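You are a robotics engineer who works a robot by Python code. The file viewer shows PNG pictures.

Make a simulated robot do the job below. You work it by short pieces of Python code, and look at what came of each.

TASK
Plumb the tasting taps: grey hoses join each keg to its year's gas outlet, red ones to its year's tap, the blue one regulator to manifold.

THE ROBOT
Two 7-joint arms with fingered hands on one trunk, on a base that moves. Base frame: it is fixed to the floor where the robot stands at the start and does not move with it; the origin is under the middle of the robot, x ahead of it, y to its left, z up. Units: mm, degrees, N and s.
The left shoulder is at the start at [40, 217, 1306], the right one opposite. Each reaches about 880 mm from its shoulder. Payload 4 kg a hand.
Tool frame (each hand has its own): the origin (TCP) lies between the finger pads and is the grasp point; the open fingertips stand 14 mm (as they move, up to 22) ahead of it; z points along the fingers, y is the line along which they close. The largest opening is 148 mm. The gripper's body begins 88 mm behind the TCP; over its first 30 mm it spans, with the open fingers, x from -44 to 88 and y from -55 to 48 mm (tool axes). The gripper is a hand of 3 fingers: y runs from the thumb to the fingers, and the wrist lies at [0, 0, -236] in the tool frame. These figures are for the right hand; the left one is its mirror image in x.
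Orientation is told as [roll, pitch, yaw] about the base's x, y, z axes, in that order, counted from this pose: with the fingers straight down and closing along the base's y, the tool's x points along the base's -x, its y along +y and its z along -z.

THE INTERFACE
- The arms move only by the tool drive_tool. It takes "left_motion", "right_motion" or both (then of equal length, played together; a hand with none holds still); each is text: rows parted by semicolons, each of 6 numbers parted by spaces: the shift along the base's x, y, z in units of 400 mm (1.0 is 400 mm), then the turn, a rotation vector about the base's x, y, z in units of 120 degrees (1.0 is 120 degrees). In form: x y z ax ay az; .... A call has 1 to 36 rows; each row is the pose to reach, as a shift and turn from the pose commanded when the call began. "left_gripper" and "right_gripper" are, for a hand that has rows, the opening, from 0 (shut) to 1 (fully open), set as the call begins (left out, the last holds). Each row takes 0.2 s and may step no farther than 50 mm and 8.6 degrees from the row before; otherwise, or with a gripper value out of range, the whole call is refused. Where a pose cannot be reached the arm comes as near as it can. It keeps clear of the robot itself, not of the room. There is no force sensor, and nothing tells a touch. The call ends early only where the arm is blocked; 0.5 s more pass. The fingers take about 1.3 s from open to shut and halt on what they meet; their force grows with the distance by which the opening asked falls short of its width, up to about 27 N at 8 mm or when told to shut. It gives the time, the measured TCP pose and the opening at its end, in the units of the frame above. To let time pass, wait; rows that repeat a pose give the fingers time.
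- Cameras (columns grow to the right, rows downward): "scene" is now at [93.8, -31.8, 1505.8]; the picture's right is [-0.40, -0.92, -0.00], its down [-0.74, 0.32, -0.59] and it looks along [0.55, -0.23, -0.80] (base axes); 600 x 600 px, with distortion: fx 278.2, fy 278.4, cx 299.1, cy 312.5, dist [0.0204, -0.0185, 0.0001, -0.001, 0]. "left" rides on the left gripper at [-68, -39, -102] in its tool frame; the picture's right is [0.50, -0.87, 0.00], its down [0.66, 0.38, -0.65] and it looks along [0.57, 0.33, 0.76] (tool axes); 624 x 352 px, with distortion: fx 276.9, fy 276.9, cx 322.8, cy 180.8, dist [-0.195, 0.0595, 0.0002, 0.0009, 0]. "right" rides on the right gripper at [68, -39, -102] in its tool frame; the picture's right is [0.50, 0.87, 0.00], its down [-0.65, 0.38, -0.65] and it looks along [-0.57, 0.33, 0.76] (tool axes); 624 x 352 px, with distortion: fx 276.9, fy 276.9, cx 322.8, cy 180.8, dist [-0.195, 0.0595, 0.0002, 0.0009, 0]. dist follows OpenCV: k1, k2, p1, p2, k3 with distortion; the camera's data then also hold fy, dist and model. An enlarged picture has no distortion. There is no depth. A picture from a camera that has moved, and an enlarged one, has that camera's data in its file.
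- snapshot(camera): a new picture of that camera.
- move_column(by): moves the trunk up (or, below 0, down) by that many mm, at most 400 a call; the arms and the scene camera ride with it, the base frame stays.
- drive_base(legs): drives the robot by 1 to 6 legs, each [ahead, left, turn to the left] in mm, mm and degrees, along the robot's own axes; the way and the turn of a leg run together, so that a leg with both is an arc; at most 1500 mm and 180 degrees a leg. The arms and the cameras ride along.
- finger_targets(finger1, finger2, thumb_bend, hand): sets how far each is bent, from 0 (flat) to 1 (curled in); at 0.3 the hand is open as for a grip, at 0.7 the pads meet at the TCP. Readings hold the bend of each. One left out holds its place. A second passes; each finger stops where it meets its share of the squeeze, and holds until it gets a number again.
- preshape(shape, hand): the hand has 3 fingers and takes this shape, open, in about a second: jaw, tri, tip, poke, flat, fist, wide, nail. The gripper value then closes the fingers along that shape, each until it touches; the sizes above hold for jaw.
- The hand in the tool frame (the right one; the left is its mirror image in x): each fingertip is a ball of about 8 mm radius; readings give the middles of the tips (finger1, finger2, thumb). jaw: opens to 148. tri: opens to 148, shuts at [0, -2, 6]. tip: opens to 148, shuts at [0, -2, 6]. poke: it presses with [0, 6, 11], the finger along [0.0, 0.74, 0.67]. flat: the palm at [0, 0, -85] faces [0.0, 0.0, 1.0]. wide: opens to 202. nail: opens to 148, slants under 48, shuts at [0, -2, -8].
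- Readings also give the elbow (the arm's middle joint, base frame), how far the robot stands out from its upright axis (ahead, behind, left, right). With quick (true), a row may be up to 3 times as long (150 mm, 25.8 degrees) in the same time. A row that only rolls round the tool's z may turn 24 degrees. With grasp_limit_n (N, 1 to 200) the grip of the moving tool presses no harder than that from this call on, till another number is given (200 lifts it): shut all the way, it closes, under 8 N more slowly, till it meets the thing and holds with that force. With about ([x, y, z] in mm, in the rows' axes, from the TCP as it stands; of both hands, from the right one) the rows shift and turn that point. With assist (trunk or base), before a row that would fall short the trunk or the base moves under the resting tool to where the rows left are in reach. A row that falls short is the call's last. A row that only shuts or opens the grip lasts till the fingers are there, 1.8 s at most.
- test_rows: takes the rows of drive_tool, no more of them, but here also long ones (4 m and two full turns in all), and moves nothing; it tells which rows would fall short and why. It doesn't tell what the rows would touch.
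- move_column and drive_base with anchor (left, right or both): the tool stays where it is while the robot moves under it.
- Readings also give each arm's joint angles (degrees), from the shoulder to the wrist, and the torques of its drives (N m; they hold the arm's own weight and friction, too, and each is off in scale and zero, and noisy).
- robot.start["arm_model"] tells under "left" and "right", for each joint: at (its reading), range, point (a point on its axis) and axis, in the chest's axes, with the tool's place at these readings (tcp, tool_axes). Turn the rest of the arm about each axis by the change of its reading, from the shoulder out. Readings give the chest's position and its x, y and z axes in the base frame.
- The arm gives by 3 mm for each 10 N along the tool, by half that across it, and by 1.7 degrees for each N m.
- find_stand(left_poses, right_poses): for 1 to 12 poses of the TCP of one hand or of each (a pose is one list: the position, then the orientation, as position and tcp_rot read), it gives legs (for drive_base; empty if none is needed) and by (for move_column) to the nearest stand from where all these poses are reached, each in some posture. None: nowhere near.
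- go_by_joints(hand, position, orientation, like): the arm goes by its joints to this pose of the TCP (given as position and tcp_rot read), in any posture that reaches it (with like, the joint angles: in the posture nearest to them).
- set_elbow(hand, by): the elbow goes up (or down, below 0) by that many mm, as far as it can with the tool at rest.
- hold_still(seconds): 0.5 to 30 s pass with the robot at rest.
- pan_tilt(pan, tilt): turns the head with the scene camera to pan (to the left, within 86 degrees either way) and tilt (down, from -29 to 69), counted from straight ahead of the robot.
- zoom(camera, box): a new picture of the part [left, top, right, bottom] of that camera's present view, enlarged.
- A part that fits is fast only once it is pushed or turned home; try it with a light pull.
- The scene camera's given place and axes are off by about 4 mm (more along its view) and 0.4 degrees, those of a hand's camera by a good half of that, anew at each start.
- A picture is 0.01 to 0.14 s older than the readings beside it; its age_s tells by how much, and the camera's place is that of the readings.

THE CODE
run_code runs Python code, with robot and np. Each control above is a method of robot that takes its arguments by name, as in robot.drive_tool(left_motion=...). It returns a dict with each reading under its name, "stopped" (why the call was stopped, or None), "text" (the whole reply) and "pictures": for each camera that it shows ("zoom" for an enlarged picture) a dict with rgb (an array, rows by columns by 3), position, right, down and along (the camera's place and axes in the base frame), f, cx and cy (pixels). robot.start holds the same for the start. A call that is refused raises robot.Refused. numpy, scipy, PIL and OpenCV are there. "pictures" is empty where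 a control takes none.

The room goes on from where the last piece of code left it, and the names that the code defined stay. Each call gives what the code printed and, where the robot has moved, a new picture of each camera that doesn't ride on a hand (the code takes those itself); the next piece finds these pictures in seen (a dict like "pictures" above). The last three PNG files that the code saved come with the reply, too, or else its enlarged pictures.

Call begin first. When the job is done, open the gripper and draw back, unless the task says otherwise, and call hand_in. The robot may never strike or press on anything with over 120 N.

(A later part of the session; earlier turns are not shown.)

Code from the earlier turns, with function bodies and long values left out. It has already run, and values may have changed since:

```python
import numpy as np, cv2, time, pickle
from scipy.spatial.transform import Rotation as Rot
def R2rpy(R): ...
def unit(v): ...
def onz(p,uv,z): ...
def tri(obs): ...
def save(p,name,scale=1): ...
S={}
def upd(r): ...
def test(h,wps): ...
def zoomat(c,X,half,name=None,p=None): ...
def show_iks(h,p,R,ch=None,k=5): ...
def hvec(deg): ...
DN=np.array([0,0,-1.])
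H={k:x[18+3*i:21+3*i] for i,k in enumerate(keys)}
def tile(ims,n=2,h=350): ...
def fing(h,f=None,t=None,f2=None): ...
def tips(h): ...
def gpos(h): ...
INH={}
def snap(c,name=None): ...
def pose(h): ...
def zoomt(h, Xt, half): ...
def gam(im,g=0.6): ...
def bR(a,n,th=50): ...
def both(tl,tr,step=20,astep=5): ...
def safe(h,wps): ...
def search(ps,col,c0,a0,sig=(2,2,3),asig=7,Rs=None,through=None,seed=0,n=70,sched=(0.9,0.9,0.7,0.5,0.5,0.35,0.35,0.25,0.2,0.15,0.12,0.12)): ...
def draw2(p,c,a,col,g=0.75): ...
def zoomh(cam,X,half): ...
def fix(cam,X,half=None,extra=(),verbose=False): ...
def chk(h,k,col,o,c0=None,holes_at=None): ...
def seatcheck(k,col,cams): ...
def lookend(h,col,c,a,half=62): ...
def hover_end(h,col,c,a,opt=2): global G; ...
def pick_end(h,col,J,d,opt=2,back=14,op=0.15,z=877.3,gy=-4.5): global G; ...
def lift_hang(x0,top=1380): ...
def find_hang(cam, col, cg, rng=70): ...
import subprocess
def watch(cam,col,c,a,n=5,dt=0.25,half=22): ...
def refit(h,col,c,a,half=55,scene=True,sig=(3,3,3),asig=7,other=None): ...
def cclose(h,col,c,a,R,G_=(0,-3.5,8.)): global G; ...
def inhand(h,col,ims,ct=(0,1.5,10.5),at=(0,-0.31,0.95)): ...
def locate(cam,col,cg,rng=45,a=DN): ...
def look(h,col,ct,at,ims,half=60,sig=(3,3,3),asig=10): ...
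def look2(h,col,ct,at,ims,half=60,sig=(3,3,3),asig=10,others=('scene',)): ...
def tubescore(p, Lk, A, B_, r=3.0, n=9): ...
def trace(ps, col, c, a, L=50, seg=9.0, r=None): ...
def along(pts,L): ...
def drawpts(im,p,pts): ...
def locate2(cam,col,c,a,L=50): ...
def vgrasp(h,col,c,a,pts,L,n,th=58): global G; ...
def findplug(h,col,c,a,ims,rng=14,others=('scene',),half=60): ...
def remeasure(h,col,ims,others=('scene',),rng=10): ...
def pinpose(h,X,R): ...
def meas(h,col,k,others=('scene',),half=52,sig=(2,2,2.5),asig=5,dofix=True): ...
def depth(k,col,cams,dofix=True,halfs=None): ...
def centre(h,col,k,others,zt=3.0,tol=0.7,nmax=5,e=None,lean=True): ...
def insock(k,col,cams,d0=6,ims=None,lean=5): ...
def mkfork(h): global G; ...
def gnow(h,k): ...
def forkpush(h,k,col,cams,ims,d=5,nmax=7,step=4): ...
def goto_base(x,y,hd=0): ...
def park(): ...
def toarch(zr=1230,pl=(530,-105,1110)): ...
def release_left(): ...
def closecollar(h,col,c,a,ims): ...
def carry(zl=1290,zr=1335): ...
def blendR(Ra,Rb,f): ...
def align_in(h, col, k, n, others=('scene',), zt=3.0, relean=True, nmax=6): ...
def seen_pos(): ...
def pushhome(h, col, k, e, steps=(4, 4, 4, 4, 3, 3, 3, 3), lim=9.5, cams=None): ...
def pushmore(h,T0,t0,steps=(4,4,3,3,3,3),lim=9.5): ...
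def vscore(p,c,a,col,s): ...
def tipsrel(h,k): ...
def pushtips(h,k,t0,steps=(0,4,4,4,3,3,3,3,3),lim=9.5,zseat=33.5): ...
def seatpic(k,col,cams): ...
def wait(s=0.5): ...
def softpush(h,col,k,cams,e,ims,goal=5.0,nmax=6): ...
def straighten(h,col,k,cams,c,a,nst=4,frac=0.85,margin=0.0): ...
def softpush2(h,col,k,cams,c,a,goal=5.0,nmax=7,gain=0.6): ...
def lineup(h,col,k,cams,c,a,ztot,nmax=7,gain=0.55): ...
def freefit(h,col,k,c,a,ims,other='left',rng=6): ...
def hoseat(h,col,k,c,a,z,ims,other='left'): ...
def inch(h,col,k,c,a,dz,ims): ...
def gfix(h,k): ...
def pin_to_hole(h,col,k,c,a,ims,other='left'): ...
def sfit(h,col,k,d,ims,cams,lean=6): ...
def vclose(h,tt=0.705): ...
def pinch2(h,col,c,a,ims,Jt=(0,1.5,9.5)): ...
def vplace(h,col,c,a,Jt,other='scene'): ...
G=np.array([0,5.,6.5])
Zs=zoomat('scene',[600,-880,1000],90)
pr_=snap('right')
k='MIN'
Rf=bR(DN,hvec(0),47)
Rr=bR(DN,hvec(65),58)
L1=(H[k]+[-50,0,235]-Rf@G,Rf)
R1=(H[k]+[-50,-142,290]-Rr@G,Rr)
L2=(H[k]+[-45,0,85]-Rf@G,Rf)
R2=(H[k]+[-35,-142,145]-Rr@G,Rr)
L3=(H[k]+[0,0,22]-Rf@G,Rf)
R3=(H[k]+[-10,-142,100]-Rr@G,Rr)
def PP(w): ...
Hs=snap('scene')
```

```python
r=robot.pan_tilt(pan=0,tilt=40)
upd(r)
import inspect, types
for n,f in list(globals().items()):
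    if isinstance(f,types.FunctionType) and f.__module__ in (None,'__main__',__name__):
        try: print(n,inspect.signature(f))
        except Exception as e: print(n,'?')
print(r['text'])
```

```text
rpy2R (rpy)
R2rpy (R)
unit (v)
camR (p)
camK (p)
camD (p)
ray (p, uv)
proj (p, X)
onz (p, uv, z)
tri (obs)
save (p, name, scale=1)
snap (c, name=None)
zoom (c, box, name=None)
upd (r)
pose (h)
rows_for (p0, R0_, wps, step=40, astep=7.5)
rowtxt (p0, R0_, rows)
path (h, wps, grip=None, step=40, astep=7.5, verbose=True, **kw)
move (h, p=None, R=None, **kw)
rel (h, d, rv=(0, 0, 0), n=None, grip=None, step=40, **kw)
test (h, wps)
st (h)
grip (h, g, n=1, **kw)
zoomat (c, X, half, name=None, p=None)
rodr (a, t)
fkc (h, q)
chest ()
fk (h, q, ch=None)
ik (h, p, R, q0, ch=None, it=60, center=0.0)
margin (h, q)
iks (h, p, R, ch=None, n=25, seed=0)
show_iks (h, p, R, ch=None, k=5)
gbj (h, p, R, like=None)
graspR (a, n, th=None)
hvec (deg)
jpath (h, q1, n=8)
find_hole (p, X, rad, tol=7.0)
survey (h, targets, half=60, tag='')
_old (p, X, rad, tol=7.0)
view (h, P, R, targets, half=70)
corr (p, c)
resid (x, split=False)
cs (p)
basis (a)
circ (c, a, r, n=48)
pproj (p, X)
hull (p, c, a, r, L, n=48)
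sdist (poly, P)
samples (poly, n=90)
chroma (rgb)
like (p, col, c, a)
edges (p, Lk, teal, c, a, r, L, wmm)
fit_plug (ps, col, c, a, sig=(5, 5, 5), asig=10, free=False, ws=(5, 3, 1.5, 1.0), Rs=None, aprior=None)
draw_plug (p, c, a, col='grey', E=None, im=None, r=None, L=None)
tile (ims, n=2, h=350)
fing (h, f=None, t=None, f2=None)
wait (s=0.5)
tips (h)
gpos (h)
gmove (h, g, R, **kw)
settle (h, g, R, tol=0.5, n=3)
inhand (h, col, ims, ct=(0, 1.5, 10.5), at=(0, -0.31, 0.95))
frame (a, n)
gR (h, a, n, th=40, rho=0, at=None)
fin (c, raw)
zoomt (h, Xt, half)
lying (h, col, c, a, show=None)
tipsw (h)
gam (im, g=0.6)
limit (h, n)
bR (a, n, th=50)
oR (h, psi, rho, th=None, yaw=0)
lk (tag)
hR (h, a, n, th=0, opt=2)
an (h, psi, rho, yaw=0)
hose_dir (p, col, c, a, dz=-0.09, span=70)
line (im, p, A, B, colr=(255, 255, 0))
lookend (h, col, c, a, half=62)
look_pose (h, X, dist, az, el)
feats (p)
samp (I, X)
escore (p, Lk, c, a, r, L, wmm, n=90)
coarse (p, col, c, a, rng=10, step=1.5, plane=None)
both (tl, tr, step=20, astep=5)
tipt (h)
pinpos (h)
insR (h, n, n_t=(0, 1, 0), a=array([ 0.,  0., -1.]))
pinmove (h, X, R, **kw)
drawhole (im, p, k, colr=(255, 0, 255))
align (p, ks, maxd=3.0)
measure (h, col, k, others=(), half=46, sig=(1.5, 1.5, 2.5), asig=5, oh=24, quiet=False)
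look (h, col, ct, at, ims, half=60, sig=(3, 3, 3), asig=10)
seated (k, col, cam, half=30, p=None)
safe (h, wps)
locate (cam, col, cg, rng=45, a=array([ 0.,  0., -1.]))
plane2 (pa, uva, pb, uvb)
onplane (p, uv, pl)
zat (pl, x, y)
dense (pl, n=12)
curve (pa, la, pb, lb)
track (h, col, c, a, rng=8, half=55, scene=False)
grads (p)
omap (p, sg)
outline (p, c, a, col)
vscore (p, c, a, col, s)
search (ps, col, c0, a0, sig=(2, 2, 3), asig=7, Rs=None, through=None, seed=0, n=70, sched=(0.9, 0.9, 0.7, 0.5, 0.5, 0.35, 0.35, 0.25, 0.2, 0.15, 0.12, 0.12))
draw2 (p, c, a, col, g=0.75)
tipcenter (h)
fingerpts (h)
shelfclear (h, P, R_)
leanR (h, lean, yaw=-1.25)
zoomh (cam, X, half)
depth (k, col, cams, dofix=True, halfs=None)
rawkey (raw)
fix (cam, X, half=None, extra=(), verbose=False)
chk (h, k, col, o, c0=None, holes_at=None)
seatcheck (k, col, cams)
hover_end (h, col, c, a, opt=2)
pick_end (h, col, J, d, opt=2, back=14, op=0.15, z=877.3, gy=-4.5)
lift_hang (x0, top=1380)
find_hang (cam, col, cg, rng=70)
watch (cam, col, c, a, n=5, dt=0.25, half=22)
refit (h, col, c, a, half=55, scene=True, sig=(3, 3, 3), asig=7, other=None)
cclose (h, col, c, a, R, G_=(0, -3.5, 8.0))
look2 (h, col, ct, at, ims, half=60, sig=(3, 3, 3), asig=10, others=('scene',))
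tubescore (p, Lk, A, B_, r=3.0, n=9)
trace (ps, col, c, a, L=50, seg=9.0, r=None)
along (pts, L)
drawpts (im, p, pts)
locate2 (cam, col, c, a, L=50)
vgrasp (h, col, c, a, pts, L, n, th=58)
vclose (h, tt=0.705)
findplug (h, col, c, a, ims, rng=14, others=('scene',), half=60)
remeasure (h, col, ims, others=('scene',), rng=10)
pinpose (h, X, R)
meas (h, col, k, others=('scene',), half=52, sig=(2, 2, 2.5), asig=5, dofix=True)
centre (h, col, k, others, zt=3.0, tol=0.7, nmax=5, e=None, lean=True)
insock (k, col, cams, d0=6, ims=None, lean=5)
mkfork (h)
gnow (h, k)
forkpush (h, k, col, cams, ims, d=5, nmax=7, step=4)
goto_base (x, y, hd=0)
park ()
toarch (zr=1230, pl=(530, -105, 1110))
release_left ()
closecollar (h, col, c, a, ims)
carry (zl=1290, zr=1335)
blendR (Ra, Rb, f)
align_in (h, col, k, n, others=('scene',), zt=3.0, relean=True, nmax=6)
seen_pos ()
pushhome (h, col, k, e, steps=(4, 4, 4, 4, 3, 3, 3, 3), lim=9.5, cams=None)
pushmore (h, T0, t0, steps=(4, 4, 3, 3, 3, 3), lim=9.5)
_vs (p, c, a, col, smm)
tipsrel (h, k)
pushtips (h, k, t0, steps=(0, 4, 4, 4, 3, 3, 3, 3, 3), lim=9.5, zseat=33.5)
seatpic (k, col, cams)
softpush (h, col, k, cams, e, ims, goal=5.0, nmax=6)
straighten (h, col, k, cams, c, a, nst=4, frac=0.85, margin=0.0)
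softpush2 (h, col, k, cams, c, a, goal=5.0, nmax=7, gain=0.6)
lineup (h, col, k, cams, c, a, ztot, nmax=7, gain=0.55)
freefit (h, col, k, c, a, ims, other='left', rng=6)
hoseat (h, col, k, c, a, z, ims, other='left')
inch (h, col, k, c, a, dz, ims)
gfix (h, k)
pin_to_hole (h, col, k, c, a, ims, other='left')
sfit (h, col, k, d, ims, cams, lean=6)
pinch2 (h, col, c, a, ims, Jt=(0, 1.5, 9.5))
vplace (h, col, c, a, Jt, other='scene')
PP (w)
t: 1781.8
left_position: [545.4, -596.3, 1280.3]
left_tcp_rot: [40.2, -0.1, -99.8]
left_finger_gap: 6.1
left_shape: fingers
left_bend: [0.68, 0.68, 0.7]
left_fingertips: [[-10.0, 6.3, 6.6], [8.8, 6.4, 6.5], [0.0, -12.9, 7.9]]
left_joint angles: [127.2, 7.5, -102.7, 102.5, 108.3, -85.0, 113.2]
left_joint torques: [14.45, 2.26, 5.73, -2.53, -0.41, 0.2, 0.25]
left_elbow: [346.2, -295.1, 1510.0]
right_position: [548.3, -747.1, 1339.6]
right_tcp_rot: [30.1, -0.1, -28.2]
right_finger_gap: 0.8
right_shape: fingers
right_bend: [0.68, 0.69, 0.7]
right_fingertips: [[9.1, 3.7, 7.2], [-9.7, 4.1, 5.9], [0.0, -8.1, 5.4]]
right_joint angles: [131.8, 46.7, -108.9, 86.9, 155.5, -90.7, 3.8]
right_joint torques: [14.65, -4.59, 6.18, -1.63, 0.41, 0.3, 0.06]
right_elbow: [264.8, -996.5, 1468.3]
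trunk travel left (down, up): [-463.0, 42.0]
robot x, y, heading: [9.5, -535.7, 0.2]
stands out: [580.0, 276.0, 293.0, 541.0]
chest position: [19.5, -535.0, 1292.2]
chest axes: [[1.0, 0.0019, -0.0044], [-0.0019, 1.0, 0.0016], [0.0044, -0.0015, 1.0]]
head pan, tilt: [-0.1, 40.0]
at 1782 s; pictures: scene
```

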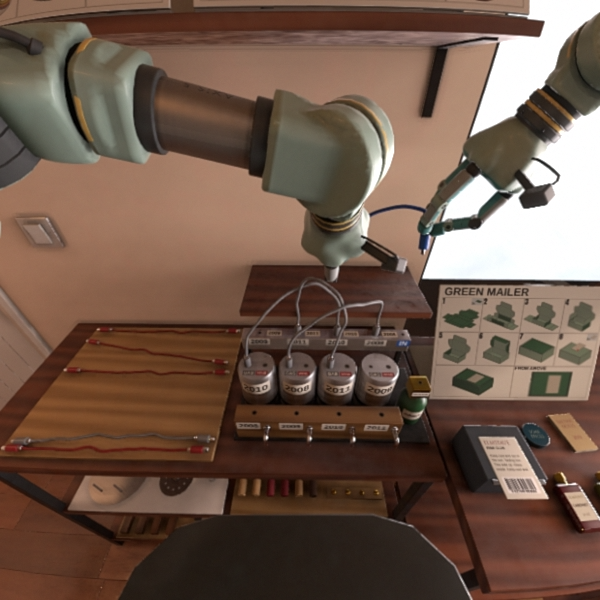

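```python
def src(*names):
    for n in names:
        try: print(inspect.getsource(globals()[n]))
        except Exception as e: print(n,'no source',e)
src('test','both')
import linecache
print(test.__code__.co_filename, test.__code__.co_firstlineno)
```

```text
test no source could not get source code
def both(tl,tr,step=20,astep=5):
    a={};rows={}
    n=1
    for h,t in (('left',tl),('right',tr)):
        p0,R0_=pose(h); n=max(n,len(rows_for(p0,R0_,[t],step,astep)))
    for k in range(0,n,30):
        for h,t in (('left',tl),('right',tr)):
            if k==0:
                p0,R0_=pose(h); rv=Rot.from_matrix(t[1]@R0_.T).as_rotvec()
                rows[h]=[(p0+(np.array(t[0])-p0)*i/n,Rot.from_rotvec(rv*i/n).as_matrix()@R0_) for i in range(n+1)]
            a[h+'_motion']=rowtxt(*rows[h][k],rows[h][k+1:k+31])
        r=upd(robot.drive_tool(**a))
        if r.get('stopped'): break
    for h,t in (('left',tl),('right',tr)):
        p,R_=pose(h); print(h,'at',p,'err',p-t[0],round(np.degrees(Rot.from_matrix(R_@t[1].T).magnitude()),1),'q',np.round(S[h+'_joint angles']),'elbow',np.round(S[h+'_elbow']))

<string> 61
at 1782 s; pictures: none, as the robot has not moved
```

```python
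ok=[];no=[]
for n,f in list(globals().items()):
    if isinstance(f,types.FunctionType):
        try: inspect.getsource(f); ok.append(n)
        except Exception: no.append(n)
print(ok); print(no)
print(both.__code__.co_filename)
```

```text
['snap', 'zoom', 'pose', 'grip', 'zoomat', 'least_squares', 'graspR', 'hvec', 'jpath', 'find_hole', 'survey', '_old', 'view', 'corr', 'resid', 'cs', 'map_coordinates', 'fing', 'wait', 'tips', 'gpos', 'gmove', 'settle', 'inhand', 'frame', 'gR', 'fin', 'zoomt', 'lying', 'tipsw', 'gam', 'limit', 'bR', 'oR', 'lk', 'hR', 'an', 'hose_dir', 'line', 'lookend', 'look_pose', 'both', 'tipt', 'pinpos', 'insR', 'pinmove', 'drawhole', 'align', 'measure', 'look', 'seated', 'safe', 'locate', 'plane2', 'onplane', 'zat', 'dense', 'curve', 'track', 'vscore', 'fingerpts', 'shelfclear', 'leanR', 'zoomh', 'depth', 'rawkey', 'fix', 'chk', 'seatcheck', 'hover_end', 'pick_end', 'lift_hang', 'find_hang', 'watch', 'refit', 'cclose', 'look2', 'tubescore', 'trace', 'along', 'drawpts', 'locate2', 'vgrasp', 'vclose', 'findplug', 'remeasure', 'pinpose', 'meas', 'centre', 'insock', 'mkfork', 'gnow', 'forkpush', 'goto_base', 'park', 'toarch', 'release_left', 'closecollar', 'carry', 'blendR', 'align_in', 'seen_pos', 'pushhome', 'pushmore', 'tipsrel', 'pushtips', 'seatpic', 'softpush', 'straighten', 'softpush2', 'lineup', 'freefit', 'hoseat', 'inch', 'gfix', 'pin_to_hole', 'sfit', 'pinch2', 'vplace', 'PP', 'src']
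['rpy2R', 'R2rpy', 'unit', 'camR', 'camK', 'camD', 'ray', 'proj', 'onz', 'tri', 'save', 'upd', 'rows_for', 'rowtxt', 'path', 'move', 'rel', 'test', 'st', 'rodr', 'fkc', 'chest', 'fk', 'ik', 'margin', 'iks', 'show_iks', 'gbj', 'basis', 'circ', 'pproj', 'hull', 'sdist', 'samples', 'chroma', 'like', 'edges', 'fit_plug', 'draw_plug', 'tile', 'feats', 'samp', 'escore', 'coarse', 'grads', 'omap', 'outline', 'search', 'draw2', 'tipcenter', '_vs']
code64
at 1782 s; pictures: none, as the robot has not moved
```

```python
G=np.array([0,5,6.5])
for yaw in (0,-10,-15,-20,-25,-30):
    Rf=bR(DN,hvec(yaw),47)
    wp=[(H['MIN']+d-Rf@G,Rf) for d in (np.array([-50,0,235.]),np.array([-45,0,85.]),np.array([0,0,45.]),np.array([0,0,22.]))]
    print(yaw,test('left',wp)[:400])
Zs=zoomat('scene',H['MIN']+[-30,0,30],60); save(Zs,'z.png')
```

```text
0 left hand would fall short: row 1, 2, 3, 4 (row 1: the arm would meet the robot's body; short by 50.0 mm and 2.0 degrees; no clear posture reaches the last pose from here; it does with the base 0.0 mm ahead and -100.0 to the left; it does with the tool turned by [-8.0, -11.0, -7.0] degrees about the base axes; with assist the robot looks for a place from which the rows are in reach)
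left fingertip
-10 left hand would fall short: row 1, 2, 3, 4 (row 1: the arm would meet the robot's body; short by 21.0 mm and 0.0 degrees; no clear posture reaches the last pose from here; it does with the base 100.0 mm ahead and 0.0 to the left; it does with the tool turned by [-3.0, -15.0, 0.0] degrees about the base axes; with assist the robot looks for a place from which the rows are in reach)
left fingertips 
-15 left hand would fall short: row 1, 2 (row 1: the arm would meet the robot's body; short by 6.0 mm and 0.0 degrees; another posture of the arm reaches the last pose; with assist the robot looks for a place from which the rows are in reach)
left fingertips at the last pose, as now bent (base frame): [[610.0, -804.0, 1057.0], [615.0, -786.0, 1057.0], [600.0, -791.0, 1044.0]]
-20 every row is in reach
left fingertips at the last pose, as now bent (base frame): [[609.0, -804.0, 1057.0], [615.0, -786.0, 1057.0], [600.0, -790.0, 1044.0]]
-25 every row is in reach
left fingertips at the last pose, as now bent (base frame): [[608.0, -804.0, 1057.0], [616.0, -787.0, 1057.0], [600.0, -789.0, 1044.0]]
-30 every row is in reach
left fingertips at the last pose, as now bent (base frame): [[607.0, -803.0, 1057.0], [617.0, -787.0, 1057.0], [601.0, -788.0, 1044.0]]
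at 1788 s; pictures: scene, z.png
```

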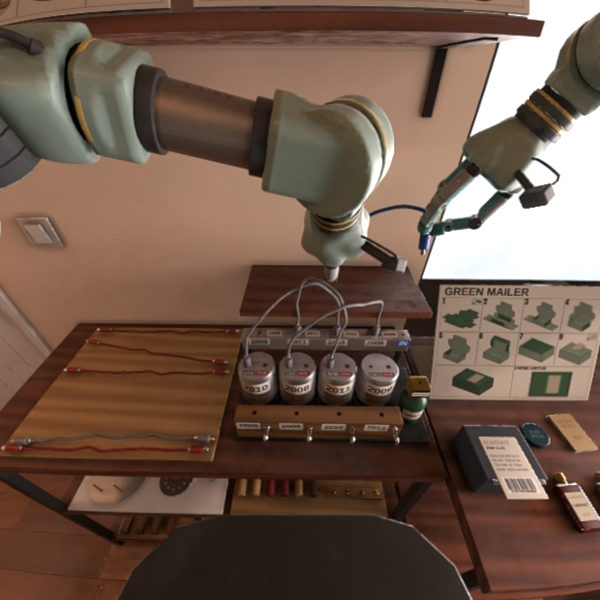

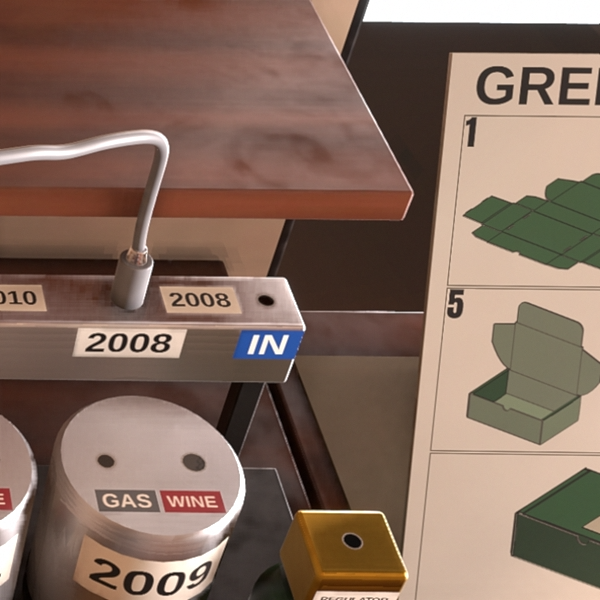

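```python
G=np.array([0,5,6.5]); bx,by,bh=S['robot x, y, heading']
def tst(h,wps,base):
    # test as if the base stood at base=(x,y,heading)
    bx,by,bh=S['robot x, y, heading']; Rz=Rot.from_euler('z',bh-base[2],degrees=True).as_matrix()
    w=[(Rz@(np.array(p)-[base[0],base[1],0])+[bx,by,0],Rz@R_) for p,R_ in wps]
    return test(h,w)
for base in [(10,-560,0),(30,-560,0),(10,-580,0),(10,-600,0),(-10,-600,0),(10,-536,-6),(10,-536,-10),(10,-555,-5),(10,-555,-8),(-20,-560,-10)]:
    o=[]
    for yaw,th in ((0,47),(-5,47),(0,42)):
        Rf=bR(DN,hvec(yaw),th)
        wp=[(H['MIN']+d-Rf@G,Rf) for d in (np.array([-50,0,235.]),np.array([-45,0,85.]),np.array([0,0,45.]),np.array([0,0,22.]))]
        t=tst('left',wp,base); o.append('OK' if t.startswith('every') else t[28:110].replace("the arm would meet the robot's body",'body'))
    print(base,o)
```

```text
(10, -560, 0) ['row 1, 2, 3, 4 (row 1: body; short by 28.0 mm and 2', 'row 1 (row 1: body; short by 10.0 mm and 0.0 degree', 'row 1, 2, 3, 4 (row 1: joint 2 at its end (1 is at the shoulder); short by 8.0 mm ']
(30, -560, 0) ['row 1, 2, 3, 4 (row 1: joint 2 at its end (1 is at the shoulder); short by 11.0 mm', 'OK', 'row 2, 3, 4 (row 2: joint 2 at its end (1 is at the shoulder); short by 133.0 mm a']
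(10, -580, 0) ['OK', 'OK', 'OK']
(10, -600, 0) ['OK', 'OK', 'OK']
(-10, -600, 0) ['OK', 'OK', 'OK']
(10, -536, -6) ['row 1, 2, 3, 4 (row 1: body; short by 10.0 mm and 1', 'row 2, 3, 4 (row 2: body; short by 141.0 mm and 0.0', 'OK']
(10, -536, -10) ['OK', 'OK', 'OK']
(10, -555, -5) ['OK', 'OK', 'OK']
(10, -555, -8) ['OK', 'OK', 'OK']
(-20, -560, -10) ['OK', 'OK', 'OK']
at 1788 s; pictures: scene
```

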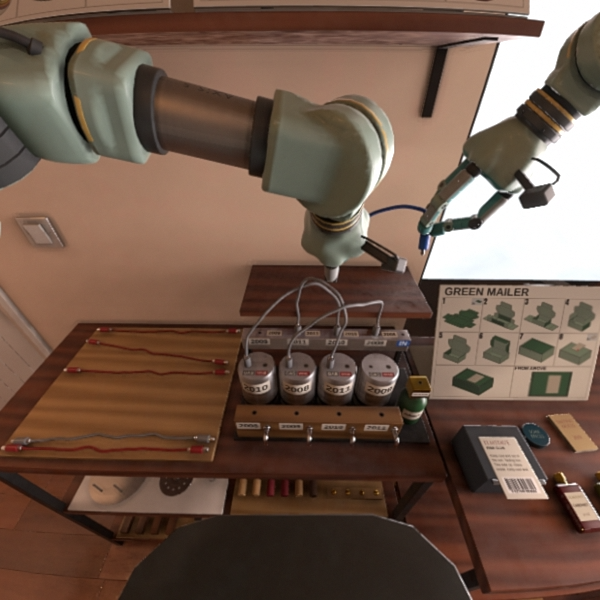

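```python
def leg(a,l,t=0):
    t0=wait(0.5)['t']; r=upd(robot.drive_base(legs=[[a,l,t]])); print((a,l,t),'dt %.2f'%(r['t']-t0),S['robot x, y, heading'],r.get('stopped'))
leg(0,25); leg(0,-25); leg(0,-25)
```

```text
(0, 25, 0) dt 1.80 [9.7, -508.0, 0.1] None
(0, -25, 0) dt 1.90 [9.5, -534.0, -0.4] None
(0, -25, 0) dt 1.90 [16.7, -559.3, 0.1] None
at 1796 s; pictures: scene
```

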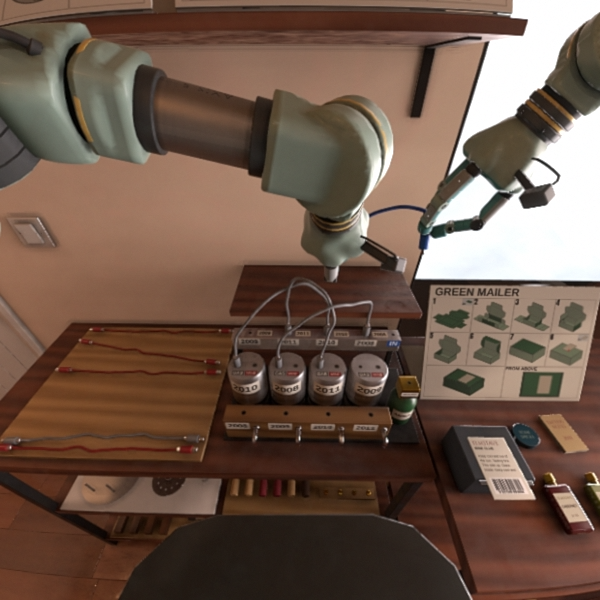

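```python
leg(-4,-26)
Rf=bR(DN,hvec(0),47); Rr=bR(DN,hvec(65),58)
Ls=[H['MIN']+d-Rf@G for d in (np.array([-50,0,235.]),np.array([-45,0,85.]),np.array([-8,0,48.]),np.array([0,0,22.]))]
print(test('left',[(p,Rf) for p in Ls])[:200])
Rs_=[H['MIN']+d for d in (np.array([-50,-142,290.]),np.array([-35,-142,145.]),np.array([-10,-142,100.]))]
print(test('right',[(p,Rr) for p in Rs_])[:200])
print(pose('left')[0],pose('right')[0])
ims=[]
c,a=remeasure('left','blue',ims,others=()); c,a=remeasure('right','blue',ims,others=('scene',))
ims.append(snap('left')['rgb']); ims.append(snap('right')['rgb'])
save(tile(ims,2),'z.png')
```

```text
(-4, -26, 0) dt 1.90 [7.6, -583.2, 0.1] None
every row is in reach
left fingertips at the last pose, as now bent (base frame): [[613.0, -804.0, 1057.0], [613.0, -785.0, 1057.0], [599.0, -794.0, 1043.0]]
every row is in reach
right fingertips at the last pose, as now bent (base frame): [[595.0, -926.0, 1130.0], [612.0, -934.0, 1130.0], [599.0, -939.0, 1123.0]]
[ 542.4 -644.8 1280.8] [ 547.4 -793.8 1340.8]
plug [ 557.34 -651.6  1251.77] [ 0.79  0.19 -0.58] [41.6] tool (array([-2.43, -7.38, 31.92]), array([0.32, 0.19, 0.93]))
plug [ 548.55 -795.05 1304.78] [ 0.46  0.12 -0.88] [38.2, -1.6] tool (array([ -1.28, -16.84,  32.03]), array([-0.34, -0.16,  0.93]))
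at 1801 s; pictures: scene, z.png
```

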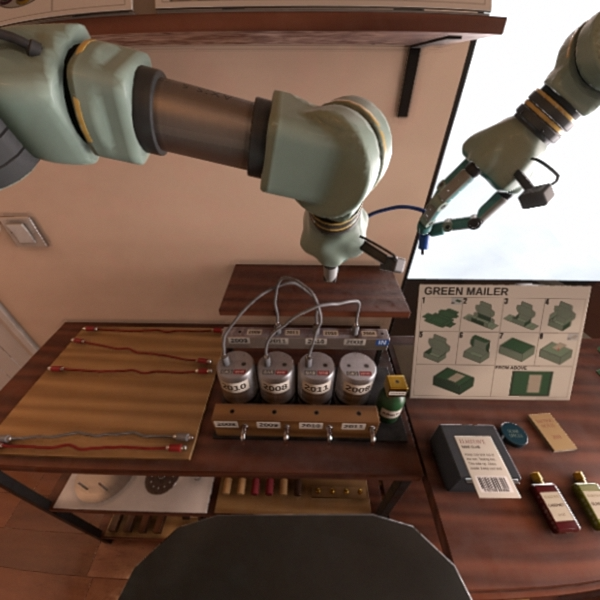

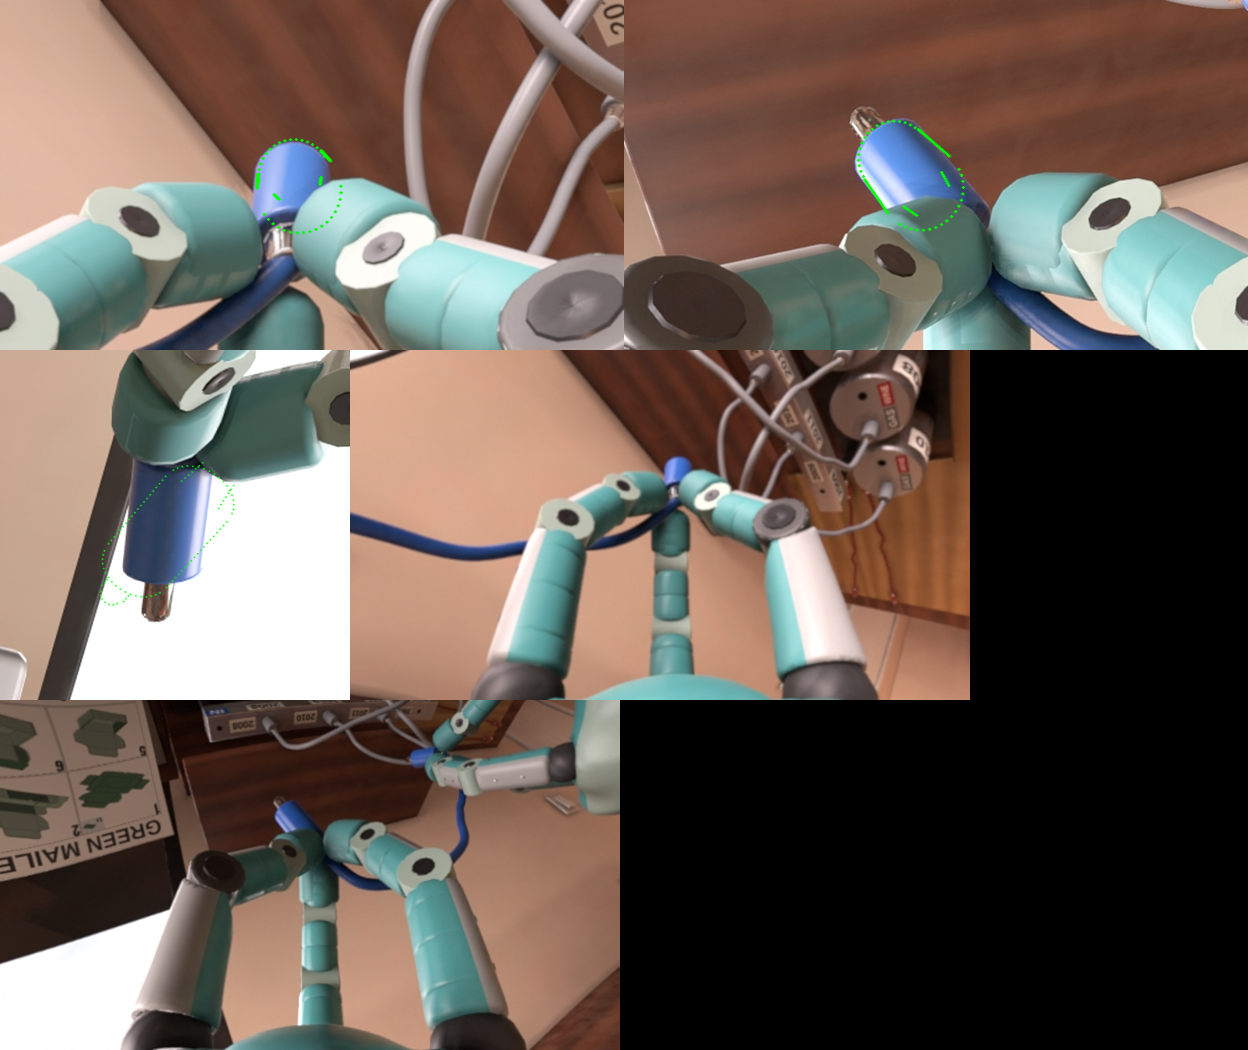

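```python
def fit2(h,col,others,ims,c=None,a=None,half=60,ohalf=26):
    P,R_=pose(h)
    cands=[]
    c0=P+R_@INH[h][0] if c is None else c
    V=zoomh(h,c0,half); ps=[V]+[zoomh(o,c0,18 if o=='scene' else ohalf) for o in others]
    P,R_=V['tcp']
    J0=P+R_@np.array([0,0,10.])
    starts=[(c0,R_@INH[h][1] if a is None else a)]+[(J0+20.7*x,x) for x in (DN,unit(DN+R_[:,2]),R_[:,2])]
    for i,(cc,aa) in enumerate(starts):
        c1,a1,sc=search(ps,col,cc,aa,sig=(4,4,4),asig=12,seed=i); cands.append((sum(sc),c1,a1,sc))
    s,c,a,sc=max(cands,key=lambda x:x[0]); c,a,sc=search(ps,col,c,a,sig=(1.5,1.5,1.5),asig=4)
    INH[h]=(R_.T@(c-P),R_.T@a)
    print(h,'plug',c,a,[round(float(s)) for s in sc],'tool',INH[h],'J tool',R_.T@(c-20.7*a-P)); ims+=[draw2(p,c,a,col) for p in ps]
    return c,a
ims=[]
fit2('left','blue',['right'],ims,ohalf=36); fit2('right','blue',['scene'],ims)
save(tile(ims,2),'z.png')
```

```text
left plug [ 561.49 -646.05 1252.55] [ 0.62 -0.07 -0.79] [24, 35] tool (array([ 2.1 , -4.04, 33.67]), array([ 0.03, -0.04,  1.  ])) J tool [ 1.41 -3.31 13.  ]
right plug [ 549.86 -794.46 1308.58] [-0.08 -0.16 -0.98] [35, 44] tool (array([ -2.17, -13.94,  29.31]), array([-0.  , -0.65,  0.76])) J tool [-2.1  -0.5  13.57]
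at 1801 s; pictures: z.png
```

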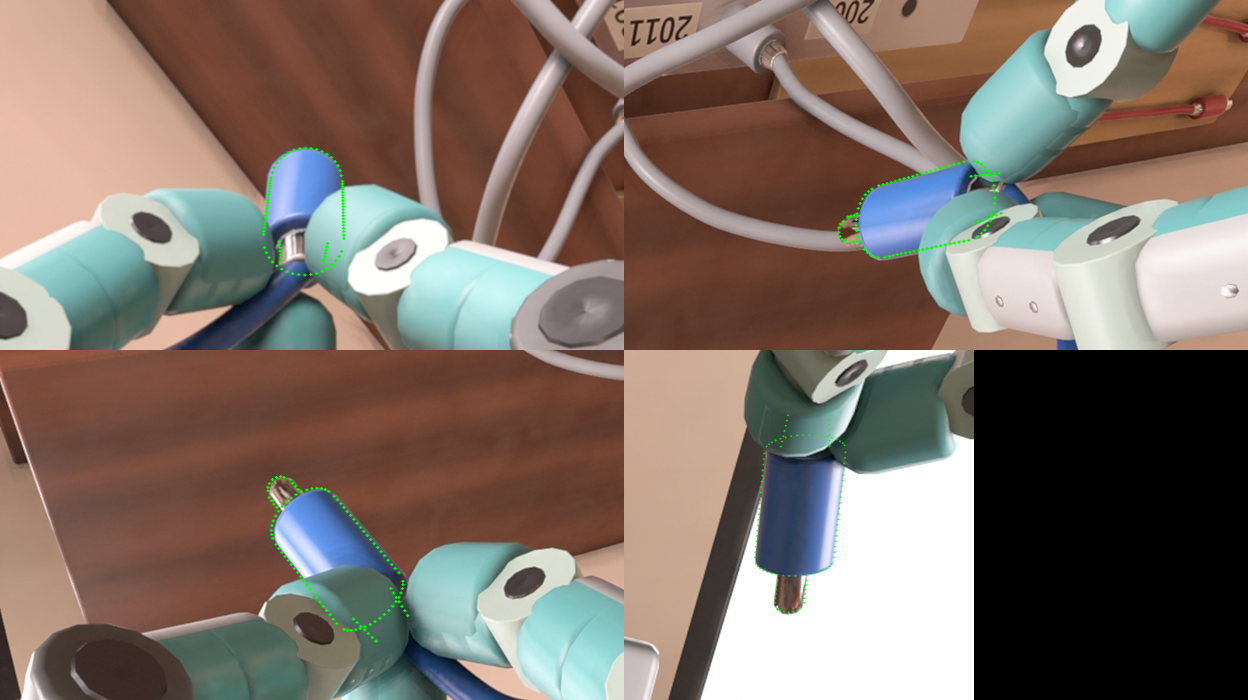

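```python
print(Ls,Rs_)
both((Ls[0],Rf),(Rs_[0],Rr),step=14,astep=4); wait(1)
mid=((Ls[0]+Ls[1])/2,(Rs_[0]+Rs_[1])/2)
both((mid[0],Rf),(mid[1],Rr),step=14,astep=4); wait(1)
ims=[]
fit2('left','blue',['right'],ims,ohalf=36); fit2('right','blue',['scene'],ims)
ims.append(snap('left')['rgb']); ims.append(snap('right')['rgb'])
save(tile(ims,2),'z.png')
```

```text
[array([ 553.52, -793.11, 1269.94]), array([ 558.52, -793.11, 1119.94]), array([ 595.52, -793.11, 1082.94]), array([ 603.52, -793.11, 1056.94])] [array([ 561.61, -935.11, 1323.6 ]), array([ 576.61, -935.11, 1178.6 ]), array([ 601.61, -935.11, 1133.6 ])]
left at [ 554.  -790.9 1270.6] err [0.48 2.21 0.66] 0.5 q [ 125.  -19. -104.   72.  113.  -91.  119.] elbow [ 328. -517. 1481.]
right at [ 560.7 -934.9 1324.6] err [-0.91  0.21  1.  ] 0.2 q [ 128.   54. -108.   70.  163. -107.  -13.] elbow [  244. -1081.  1430.]
left at [ 554.2 -792.8 1197. ] err [-1.82  0.31  2.06] 0.2 q [ 119.  -21. -109.   76.  106.  -87.  126.] elbow [ 344. -522. 1448.]
right at [ 568.9 -934.6 1248.9] err [-0.21  0.51 -2.2 ] 0.3 q [ 120.   59. -108.   77.  154.  -94.  -19.] elbow [  242. -1094.  1391.]
left plug [ 573.82 -792.04 1169.36] [ 0.69  0.05 -0.72] [21, 32] tool (array([ 1.66, -3.76, 32.85]), array([0.05, 0.02, 1.  ])) J tool [ 0.67 -4.08 12.18]
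right plug [ 573.44 -932.19 1217.53] [-0.03 -0.09 -1.  ] [34, -22] tool (array([ -1.76, -13.27,  28.97]), array([-0.01, -0.6 ,  0.8 ])) J tool [-1.59 -0.76 12.48]
at 1808 s; pictures: scene, z.png
```

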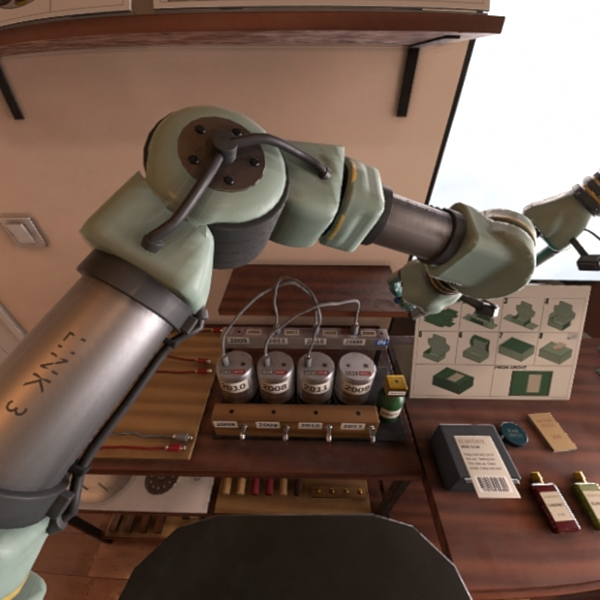

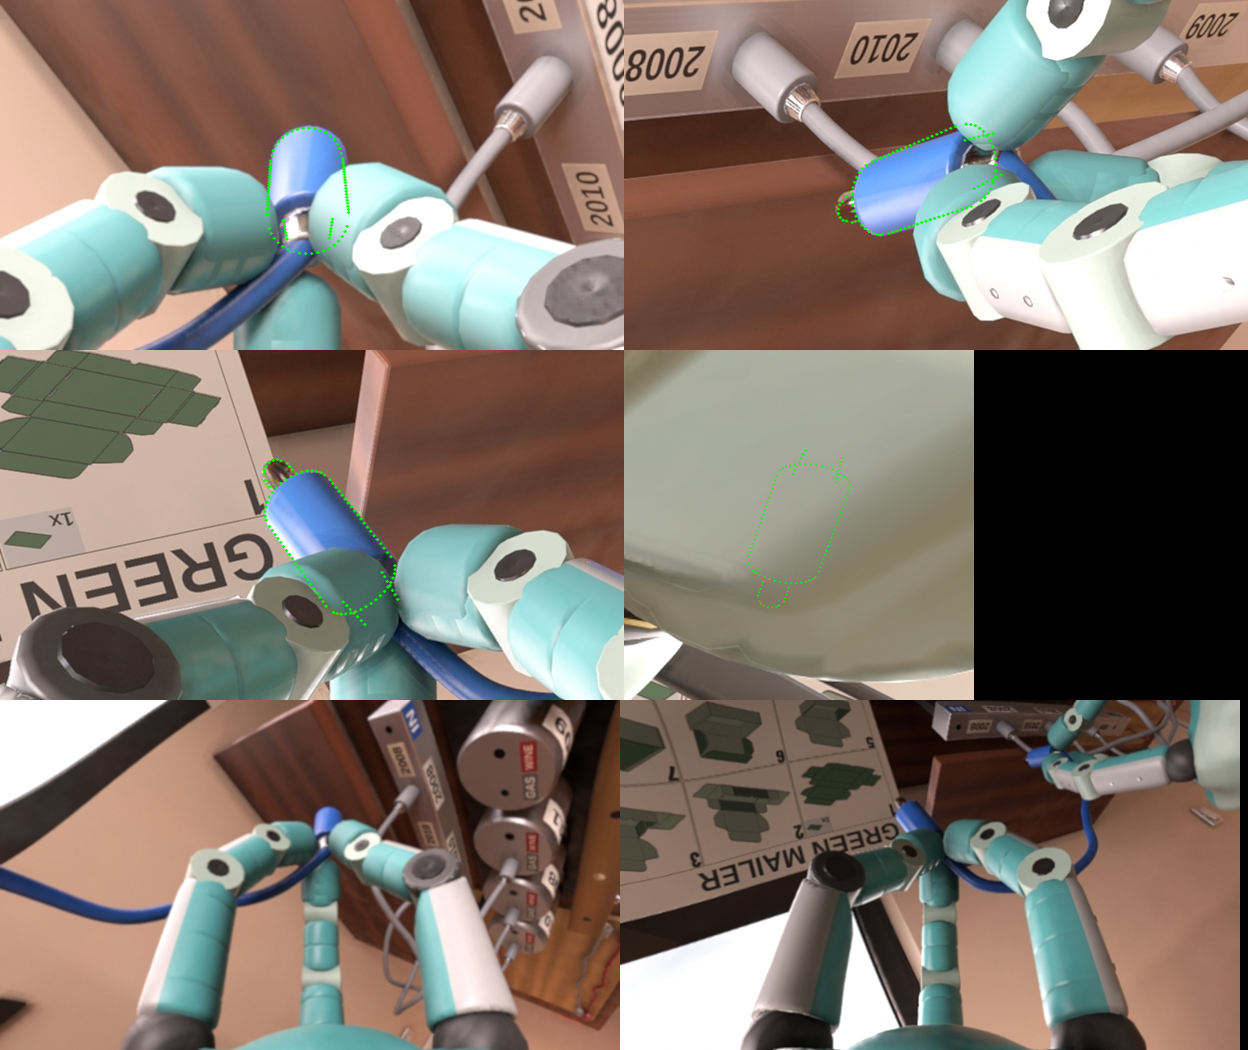

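```python
ims=[]
fing('left',0.705,None); print(tips('left').ravel())
fit2('left','blue',['right'],ims,ohalf=36)
fing('left',None,0.67); wait(1); print(tips('left').ravel())
fit2('left','blue',['right'],ims,ohalf=36)
save(tile(ims,2),'z.png')
```

```text
[-10.    6.3   6.6   8.8   6.4   6.5   0.  -12.9   7.9]
left plug [ 574.27 -791.72 1168.92] [ 0.68  0.07 -0.73] [23, 31] tool (array([ 1.98, -3.79, 33.56]), array([0.07, 0.01, 1.  ])) J tool [ 0.48 -3.92 12.91]
[ -9.6   4.3   7.6   9.2   5.2   7.1  -0.1 -15.4   6.3]
left plug [ 566.28 -788.95 1165.57] [ 0.32  0.06 -0.94] [32, 32] tool (array([  4.77, -11.91,  30.56]), array([ 0.06, -0.41,  0.91])) J tool [ 3.43 -3.52 11.68]
at 1811 s; pictures: scene, z.png
```

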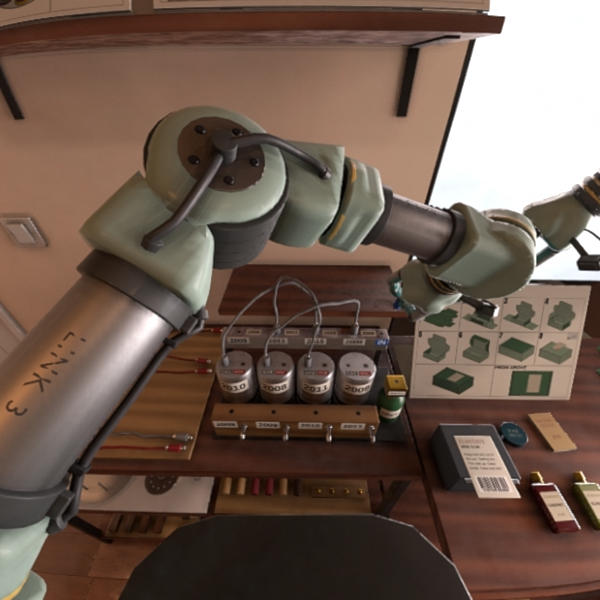

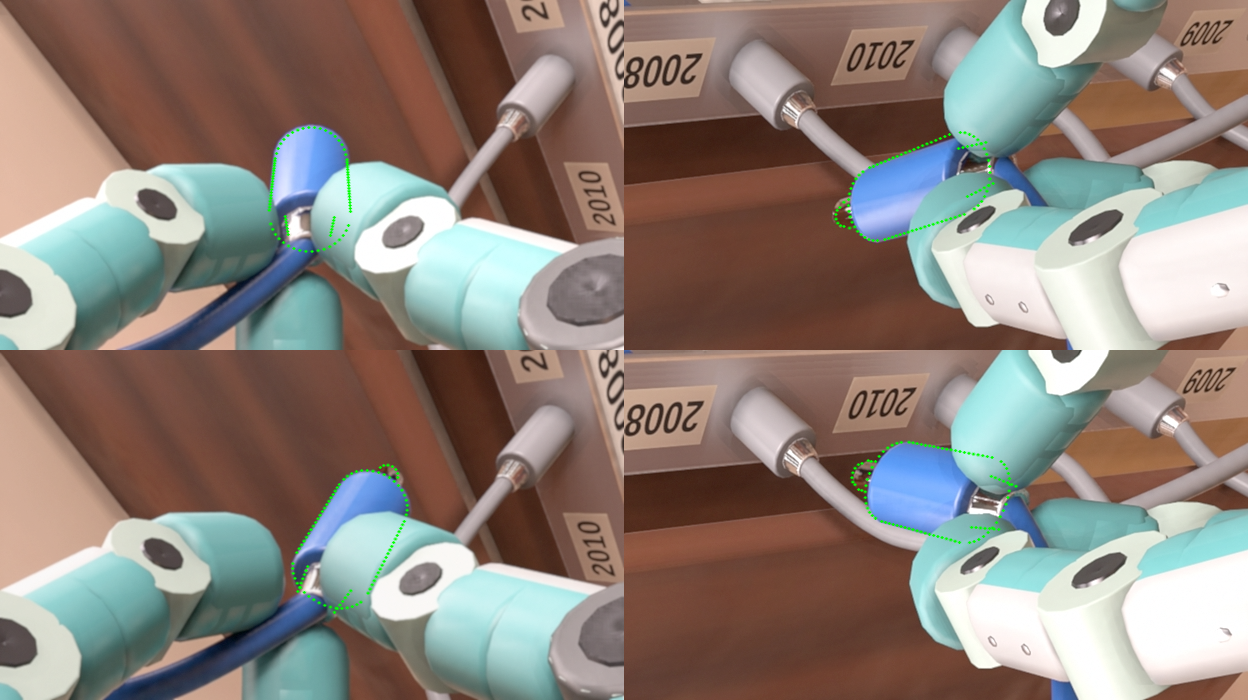

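```python
ims=[]
fing('left',None,0.645); wait(1.5); print(tips('left').ravel())
print(fix('left',H['MIN']+[-40,40,0],120,verbose=True),fix('right',H['MIN']+[-20,0,0],100,verbose=True))
fit2('left','blue',['right'],ims,ohalf=36)
ims.append(gam(zoomt('left',[0,0,12],36)['rgb'])); ims.append(gam(zoomh('right',gpos('left'),26)['rgb']))
save(tile(ims,2),'z.png')
```

```text
[ -9.6   4.3   7.6   9.3   4.1   7.   -0.5 -18.3   6.2]
left fix [-1.2  -1.58 -0.72 -0.08 -0.04  0.16] ['MIN', 'W2010', 'W2008', 'W2011', 'G2009', 'W2009', 'T2008']
right fix [-1.06 -0.41 -0.48  0.04 -0.06  0.01] ['M2009', 'MIN']
7 2
left plug [ 561.64 -792.11 1166.25] [ 0.21  0.02 -0.98] [37, 34] tool (array([  3.47, -15.2 ,  26.55]), array([ 0.02, -0.51,  0.86])) J tool [ 3.1  -4.55  8.8 ]
at 1813 s; pictures: scene, z.png
```

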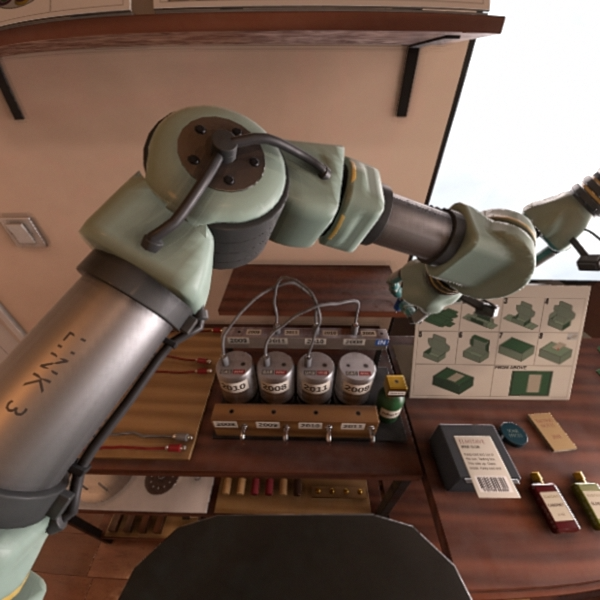

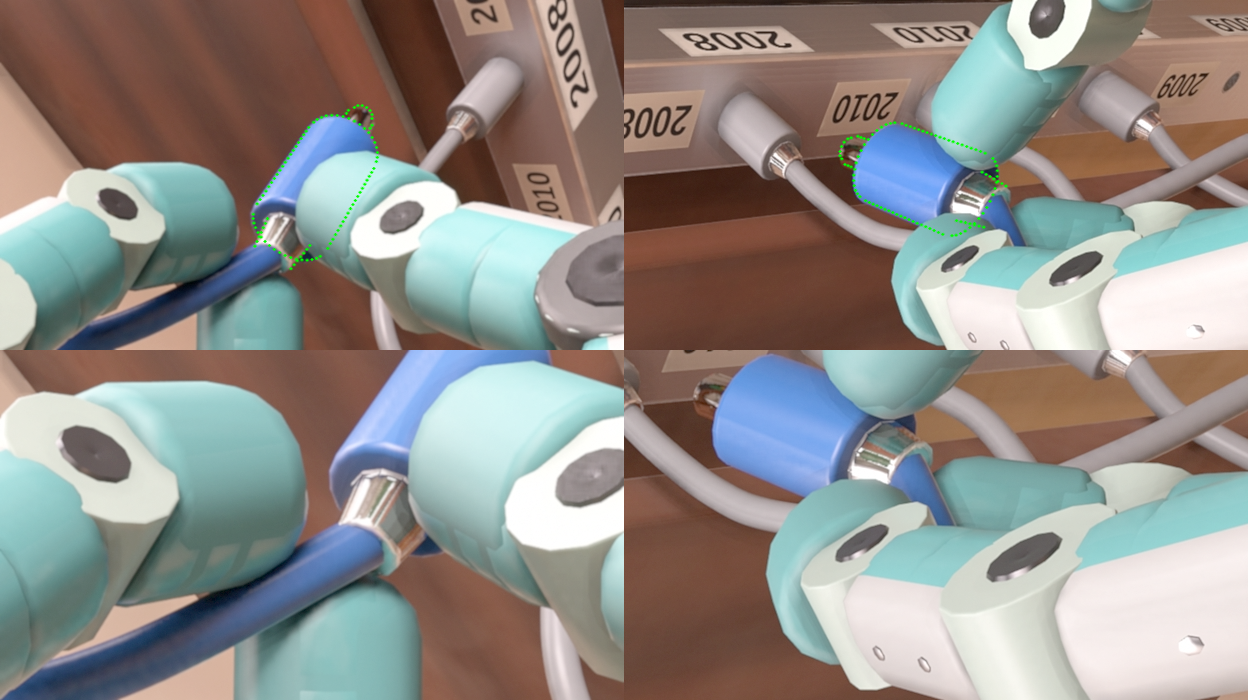

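```python
G=np.array([0,4.2,7.3])
def pinw(h): P,R_=pose(h); return P+R_@(INH[h][0]+24.2*INH[h][1])
d=H['MIN']+[-38,0,14]-pinw('left'); PL=pose('left')[0]+d; PRr=H['MIN']+[-35,-140,112]
print(d,PL,PRr); safe('left',[(PL,Rf)]); safe('right',[(PRr,Rr)])
both((PL,Rf),(PRr,Rr),step=12,astep=4); wait(1)
ims=[]
print(fix('left',H['MIN']+[-20,0,0],110,verbose=True),fix('right',H['MIN']+[-20,0,0],100,verbose=True))
c,a=fit2('left','blue',['right'],ims,ohalf=36)
print('pin',c+24.2*a-H['MIN'],'G',gpos('left')-H['MIN'])
ims.append(snap('left')['rgb']); ims.append(snap('right')['rgb'])
save(tile(ims,2),'z.png')
```

```text
[  6.96  -1.46 -94.98] [ 561.65 -797.1  1101.06] [ 576.61 -933.11 1145.6 ]
left at [ 561.7 -797.4 1101.1] err [ 0.05 -0.3   0.04] 0.2 q [ 104.  -22. -110.   75.   92.  -90.  131.] elbow [ 372. -529. 1364.]
right at [ 577.4 -931.9 1146.7] err [0.79 1.21 1.1 ] 0.2 q [ 107.   61. -106.   82.  145.  -81.  -27.] elbow [  246. -1107.  1345.]
left fix [-0.29 -0.34 -0.32 -0.07  0.06 -0.03] ['MIN', 'W2009', 'REG']
right fix [ 0.02 -0.87 -0.39  0.07  0.01 -0.01] ['MIN']
3 1
left plug [ 570.85 -795.21 1070.58] [ 0.27  0.03 -0.96] [35, 36] tool (array([  3.03, -14.5 ,  27.18]), array([ 0.03, -0.46,  0.89])) J tool [ 2.47 -5.03  8.78]
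pin [-34.22  -1.45  13.69] G [-40.59  -5.13  64.28]
at 1817 s; pictures: scene, z.png
```

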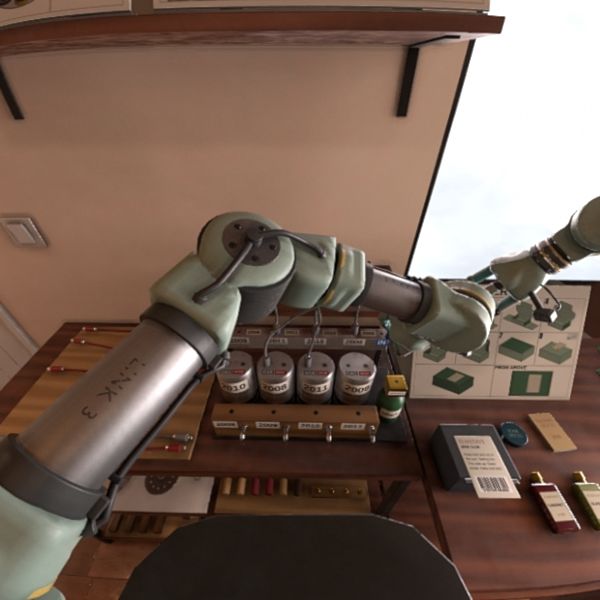

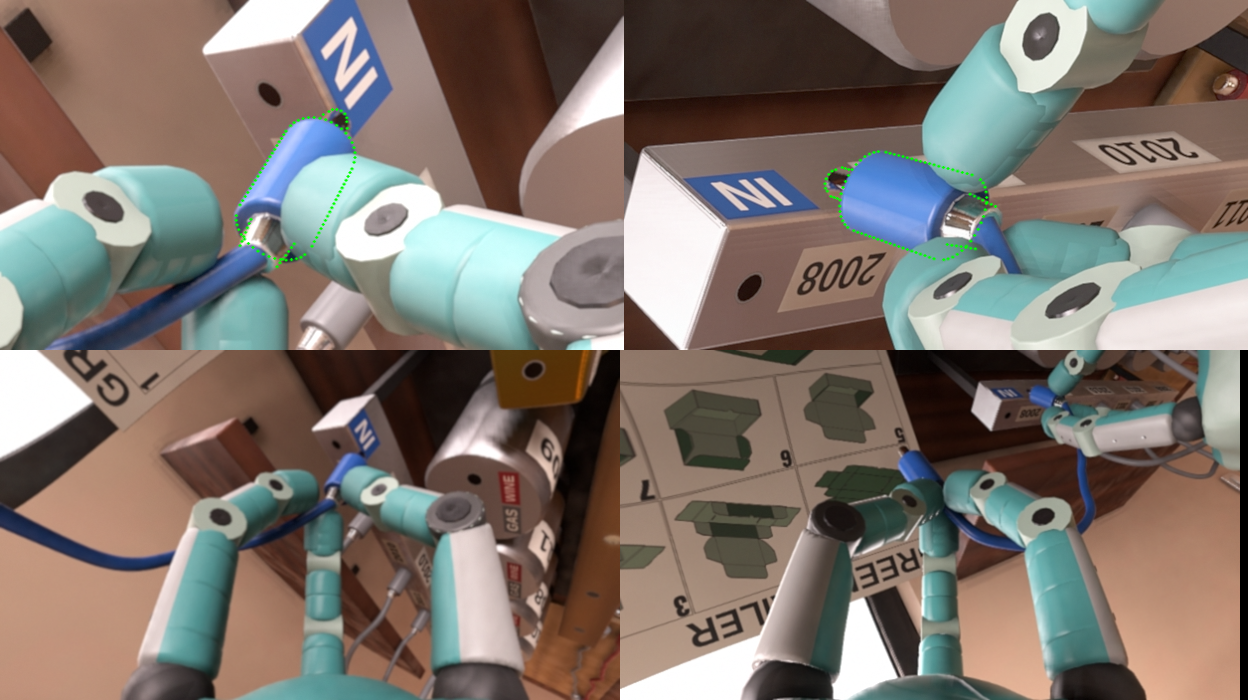

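```python
k='MIN'; col='blue'
dv=H[k]+[-5,0,5]-(c+24.2*a)
both((pose('left')[0]+dv,Rf),(pose('right')[0]+[18,0,-6],Rr),step=8,astep=4); wait(1)
ims=[]; c,a=freefit('left',col,k,c+dv,a,ims,'right'); save(tile(ims,2),'z.png')
```

```text
left at [ 591.5 -796.6 1091.5] err [-0.69  0.17 -0.17] 0.3 q [ 101.  -22. -111.   69.   89.  -87.  125.] elbow [ 372. -529. 1349.]
right at [ 594.7 -931.8 1140.4] err [-1.27  1.41  0.31] 0.2 q [ 105.   59. -105.   77.  146.  -81.  -30.] elbow [  262. -1099.  1345.]
pin [-5.4  0.4  5. ] lean [14.7  1.5] J [-17.   -0.7  48.4] G [-11.6  -3.4  55.9] [35, 39] 15.42
at 1820 s; pictures: scene, z.png
```

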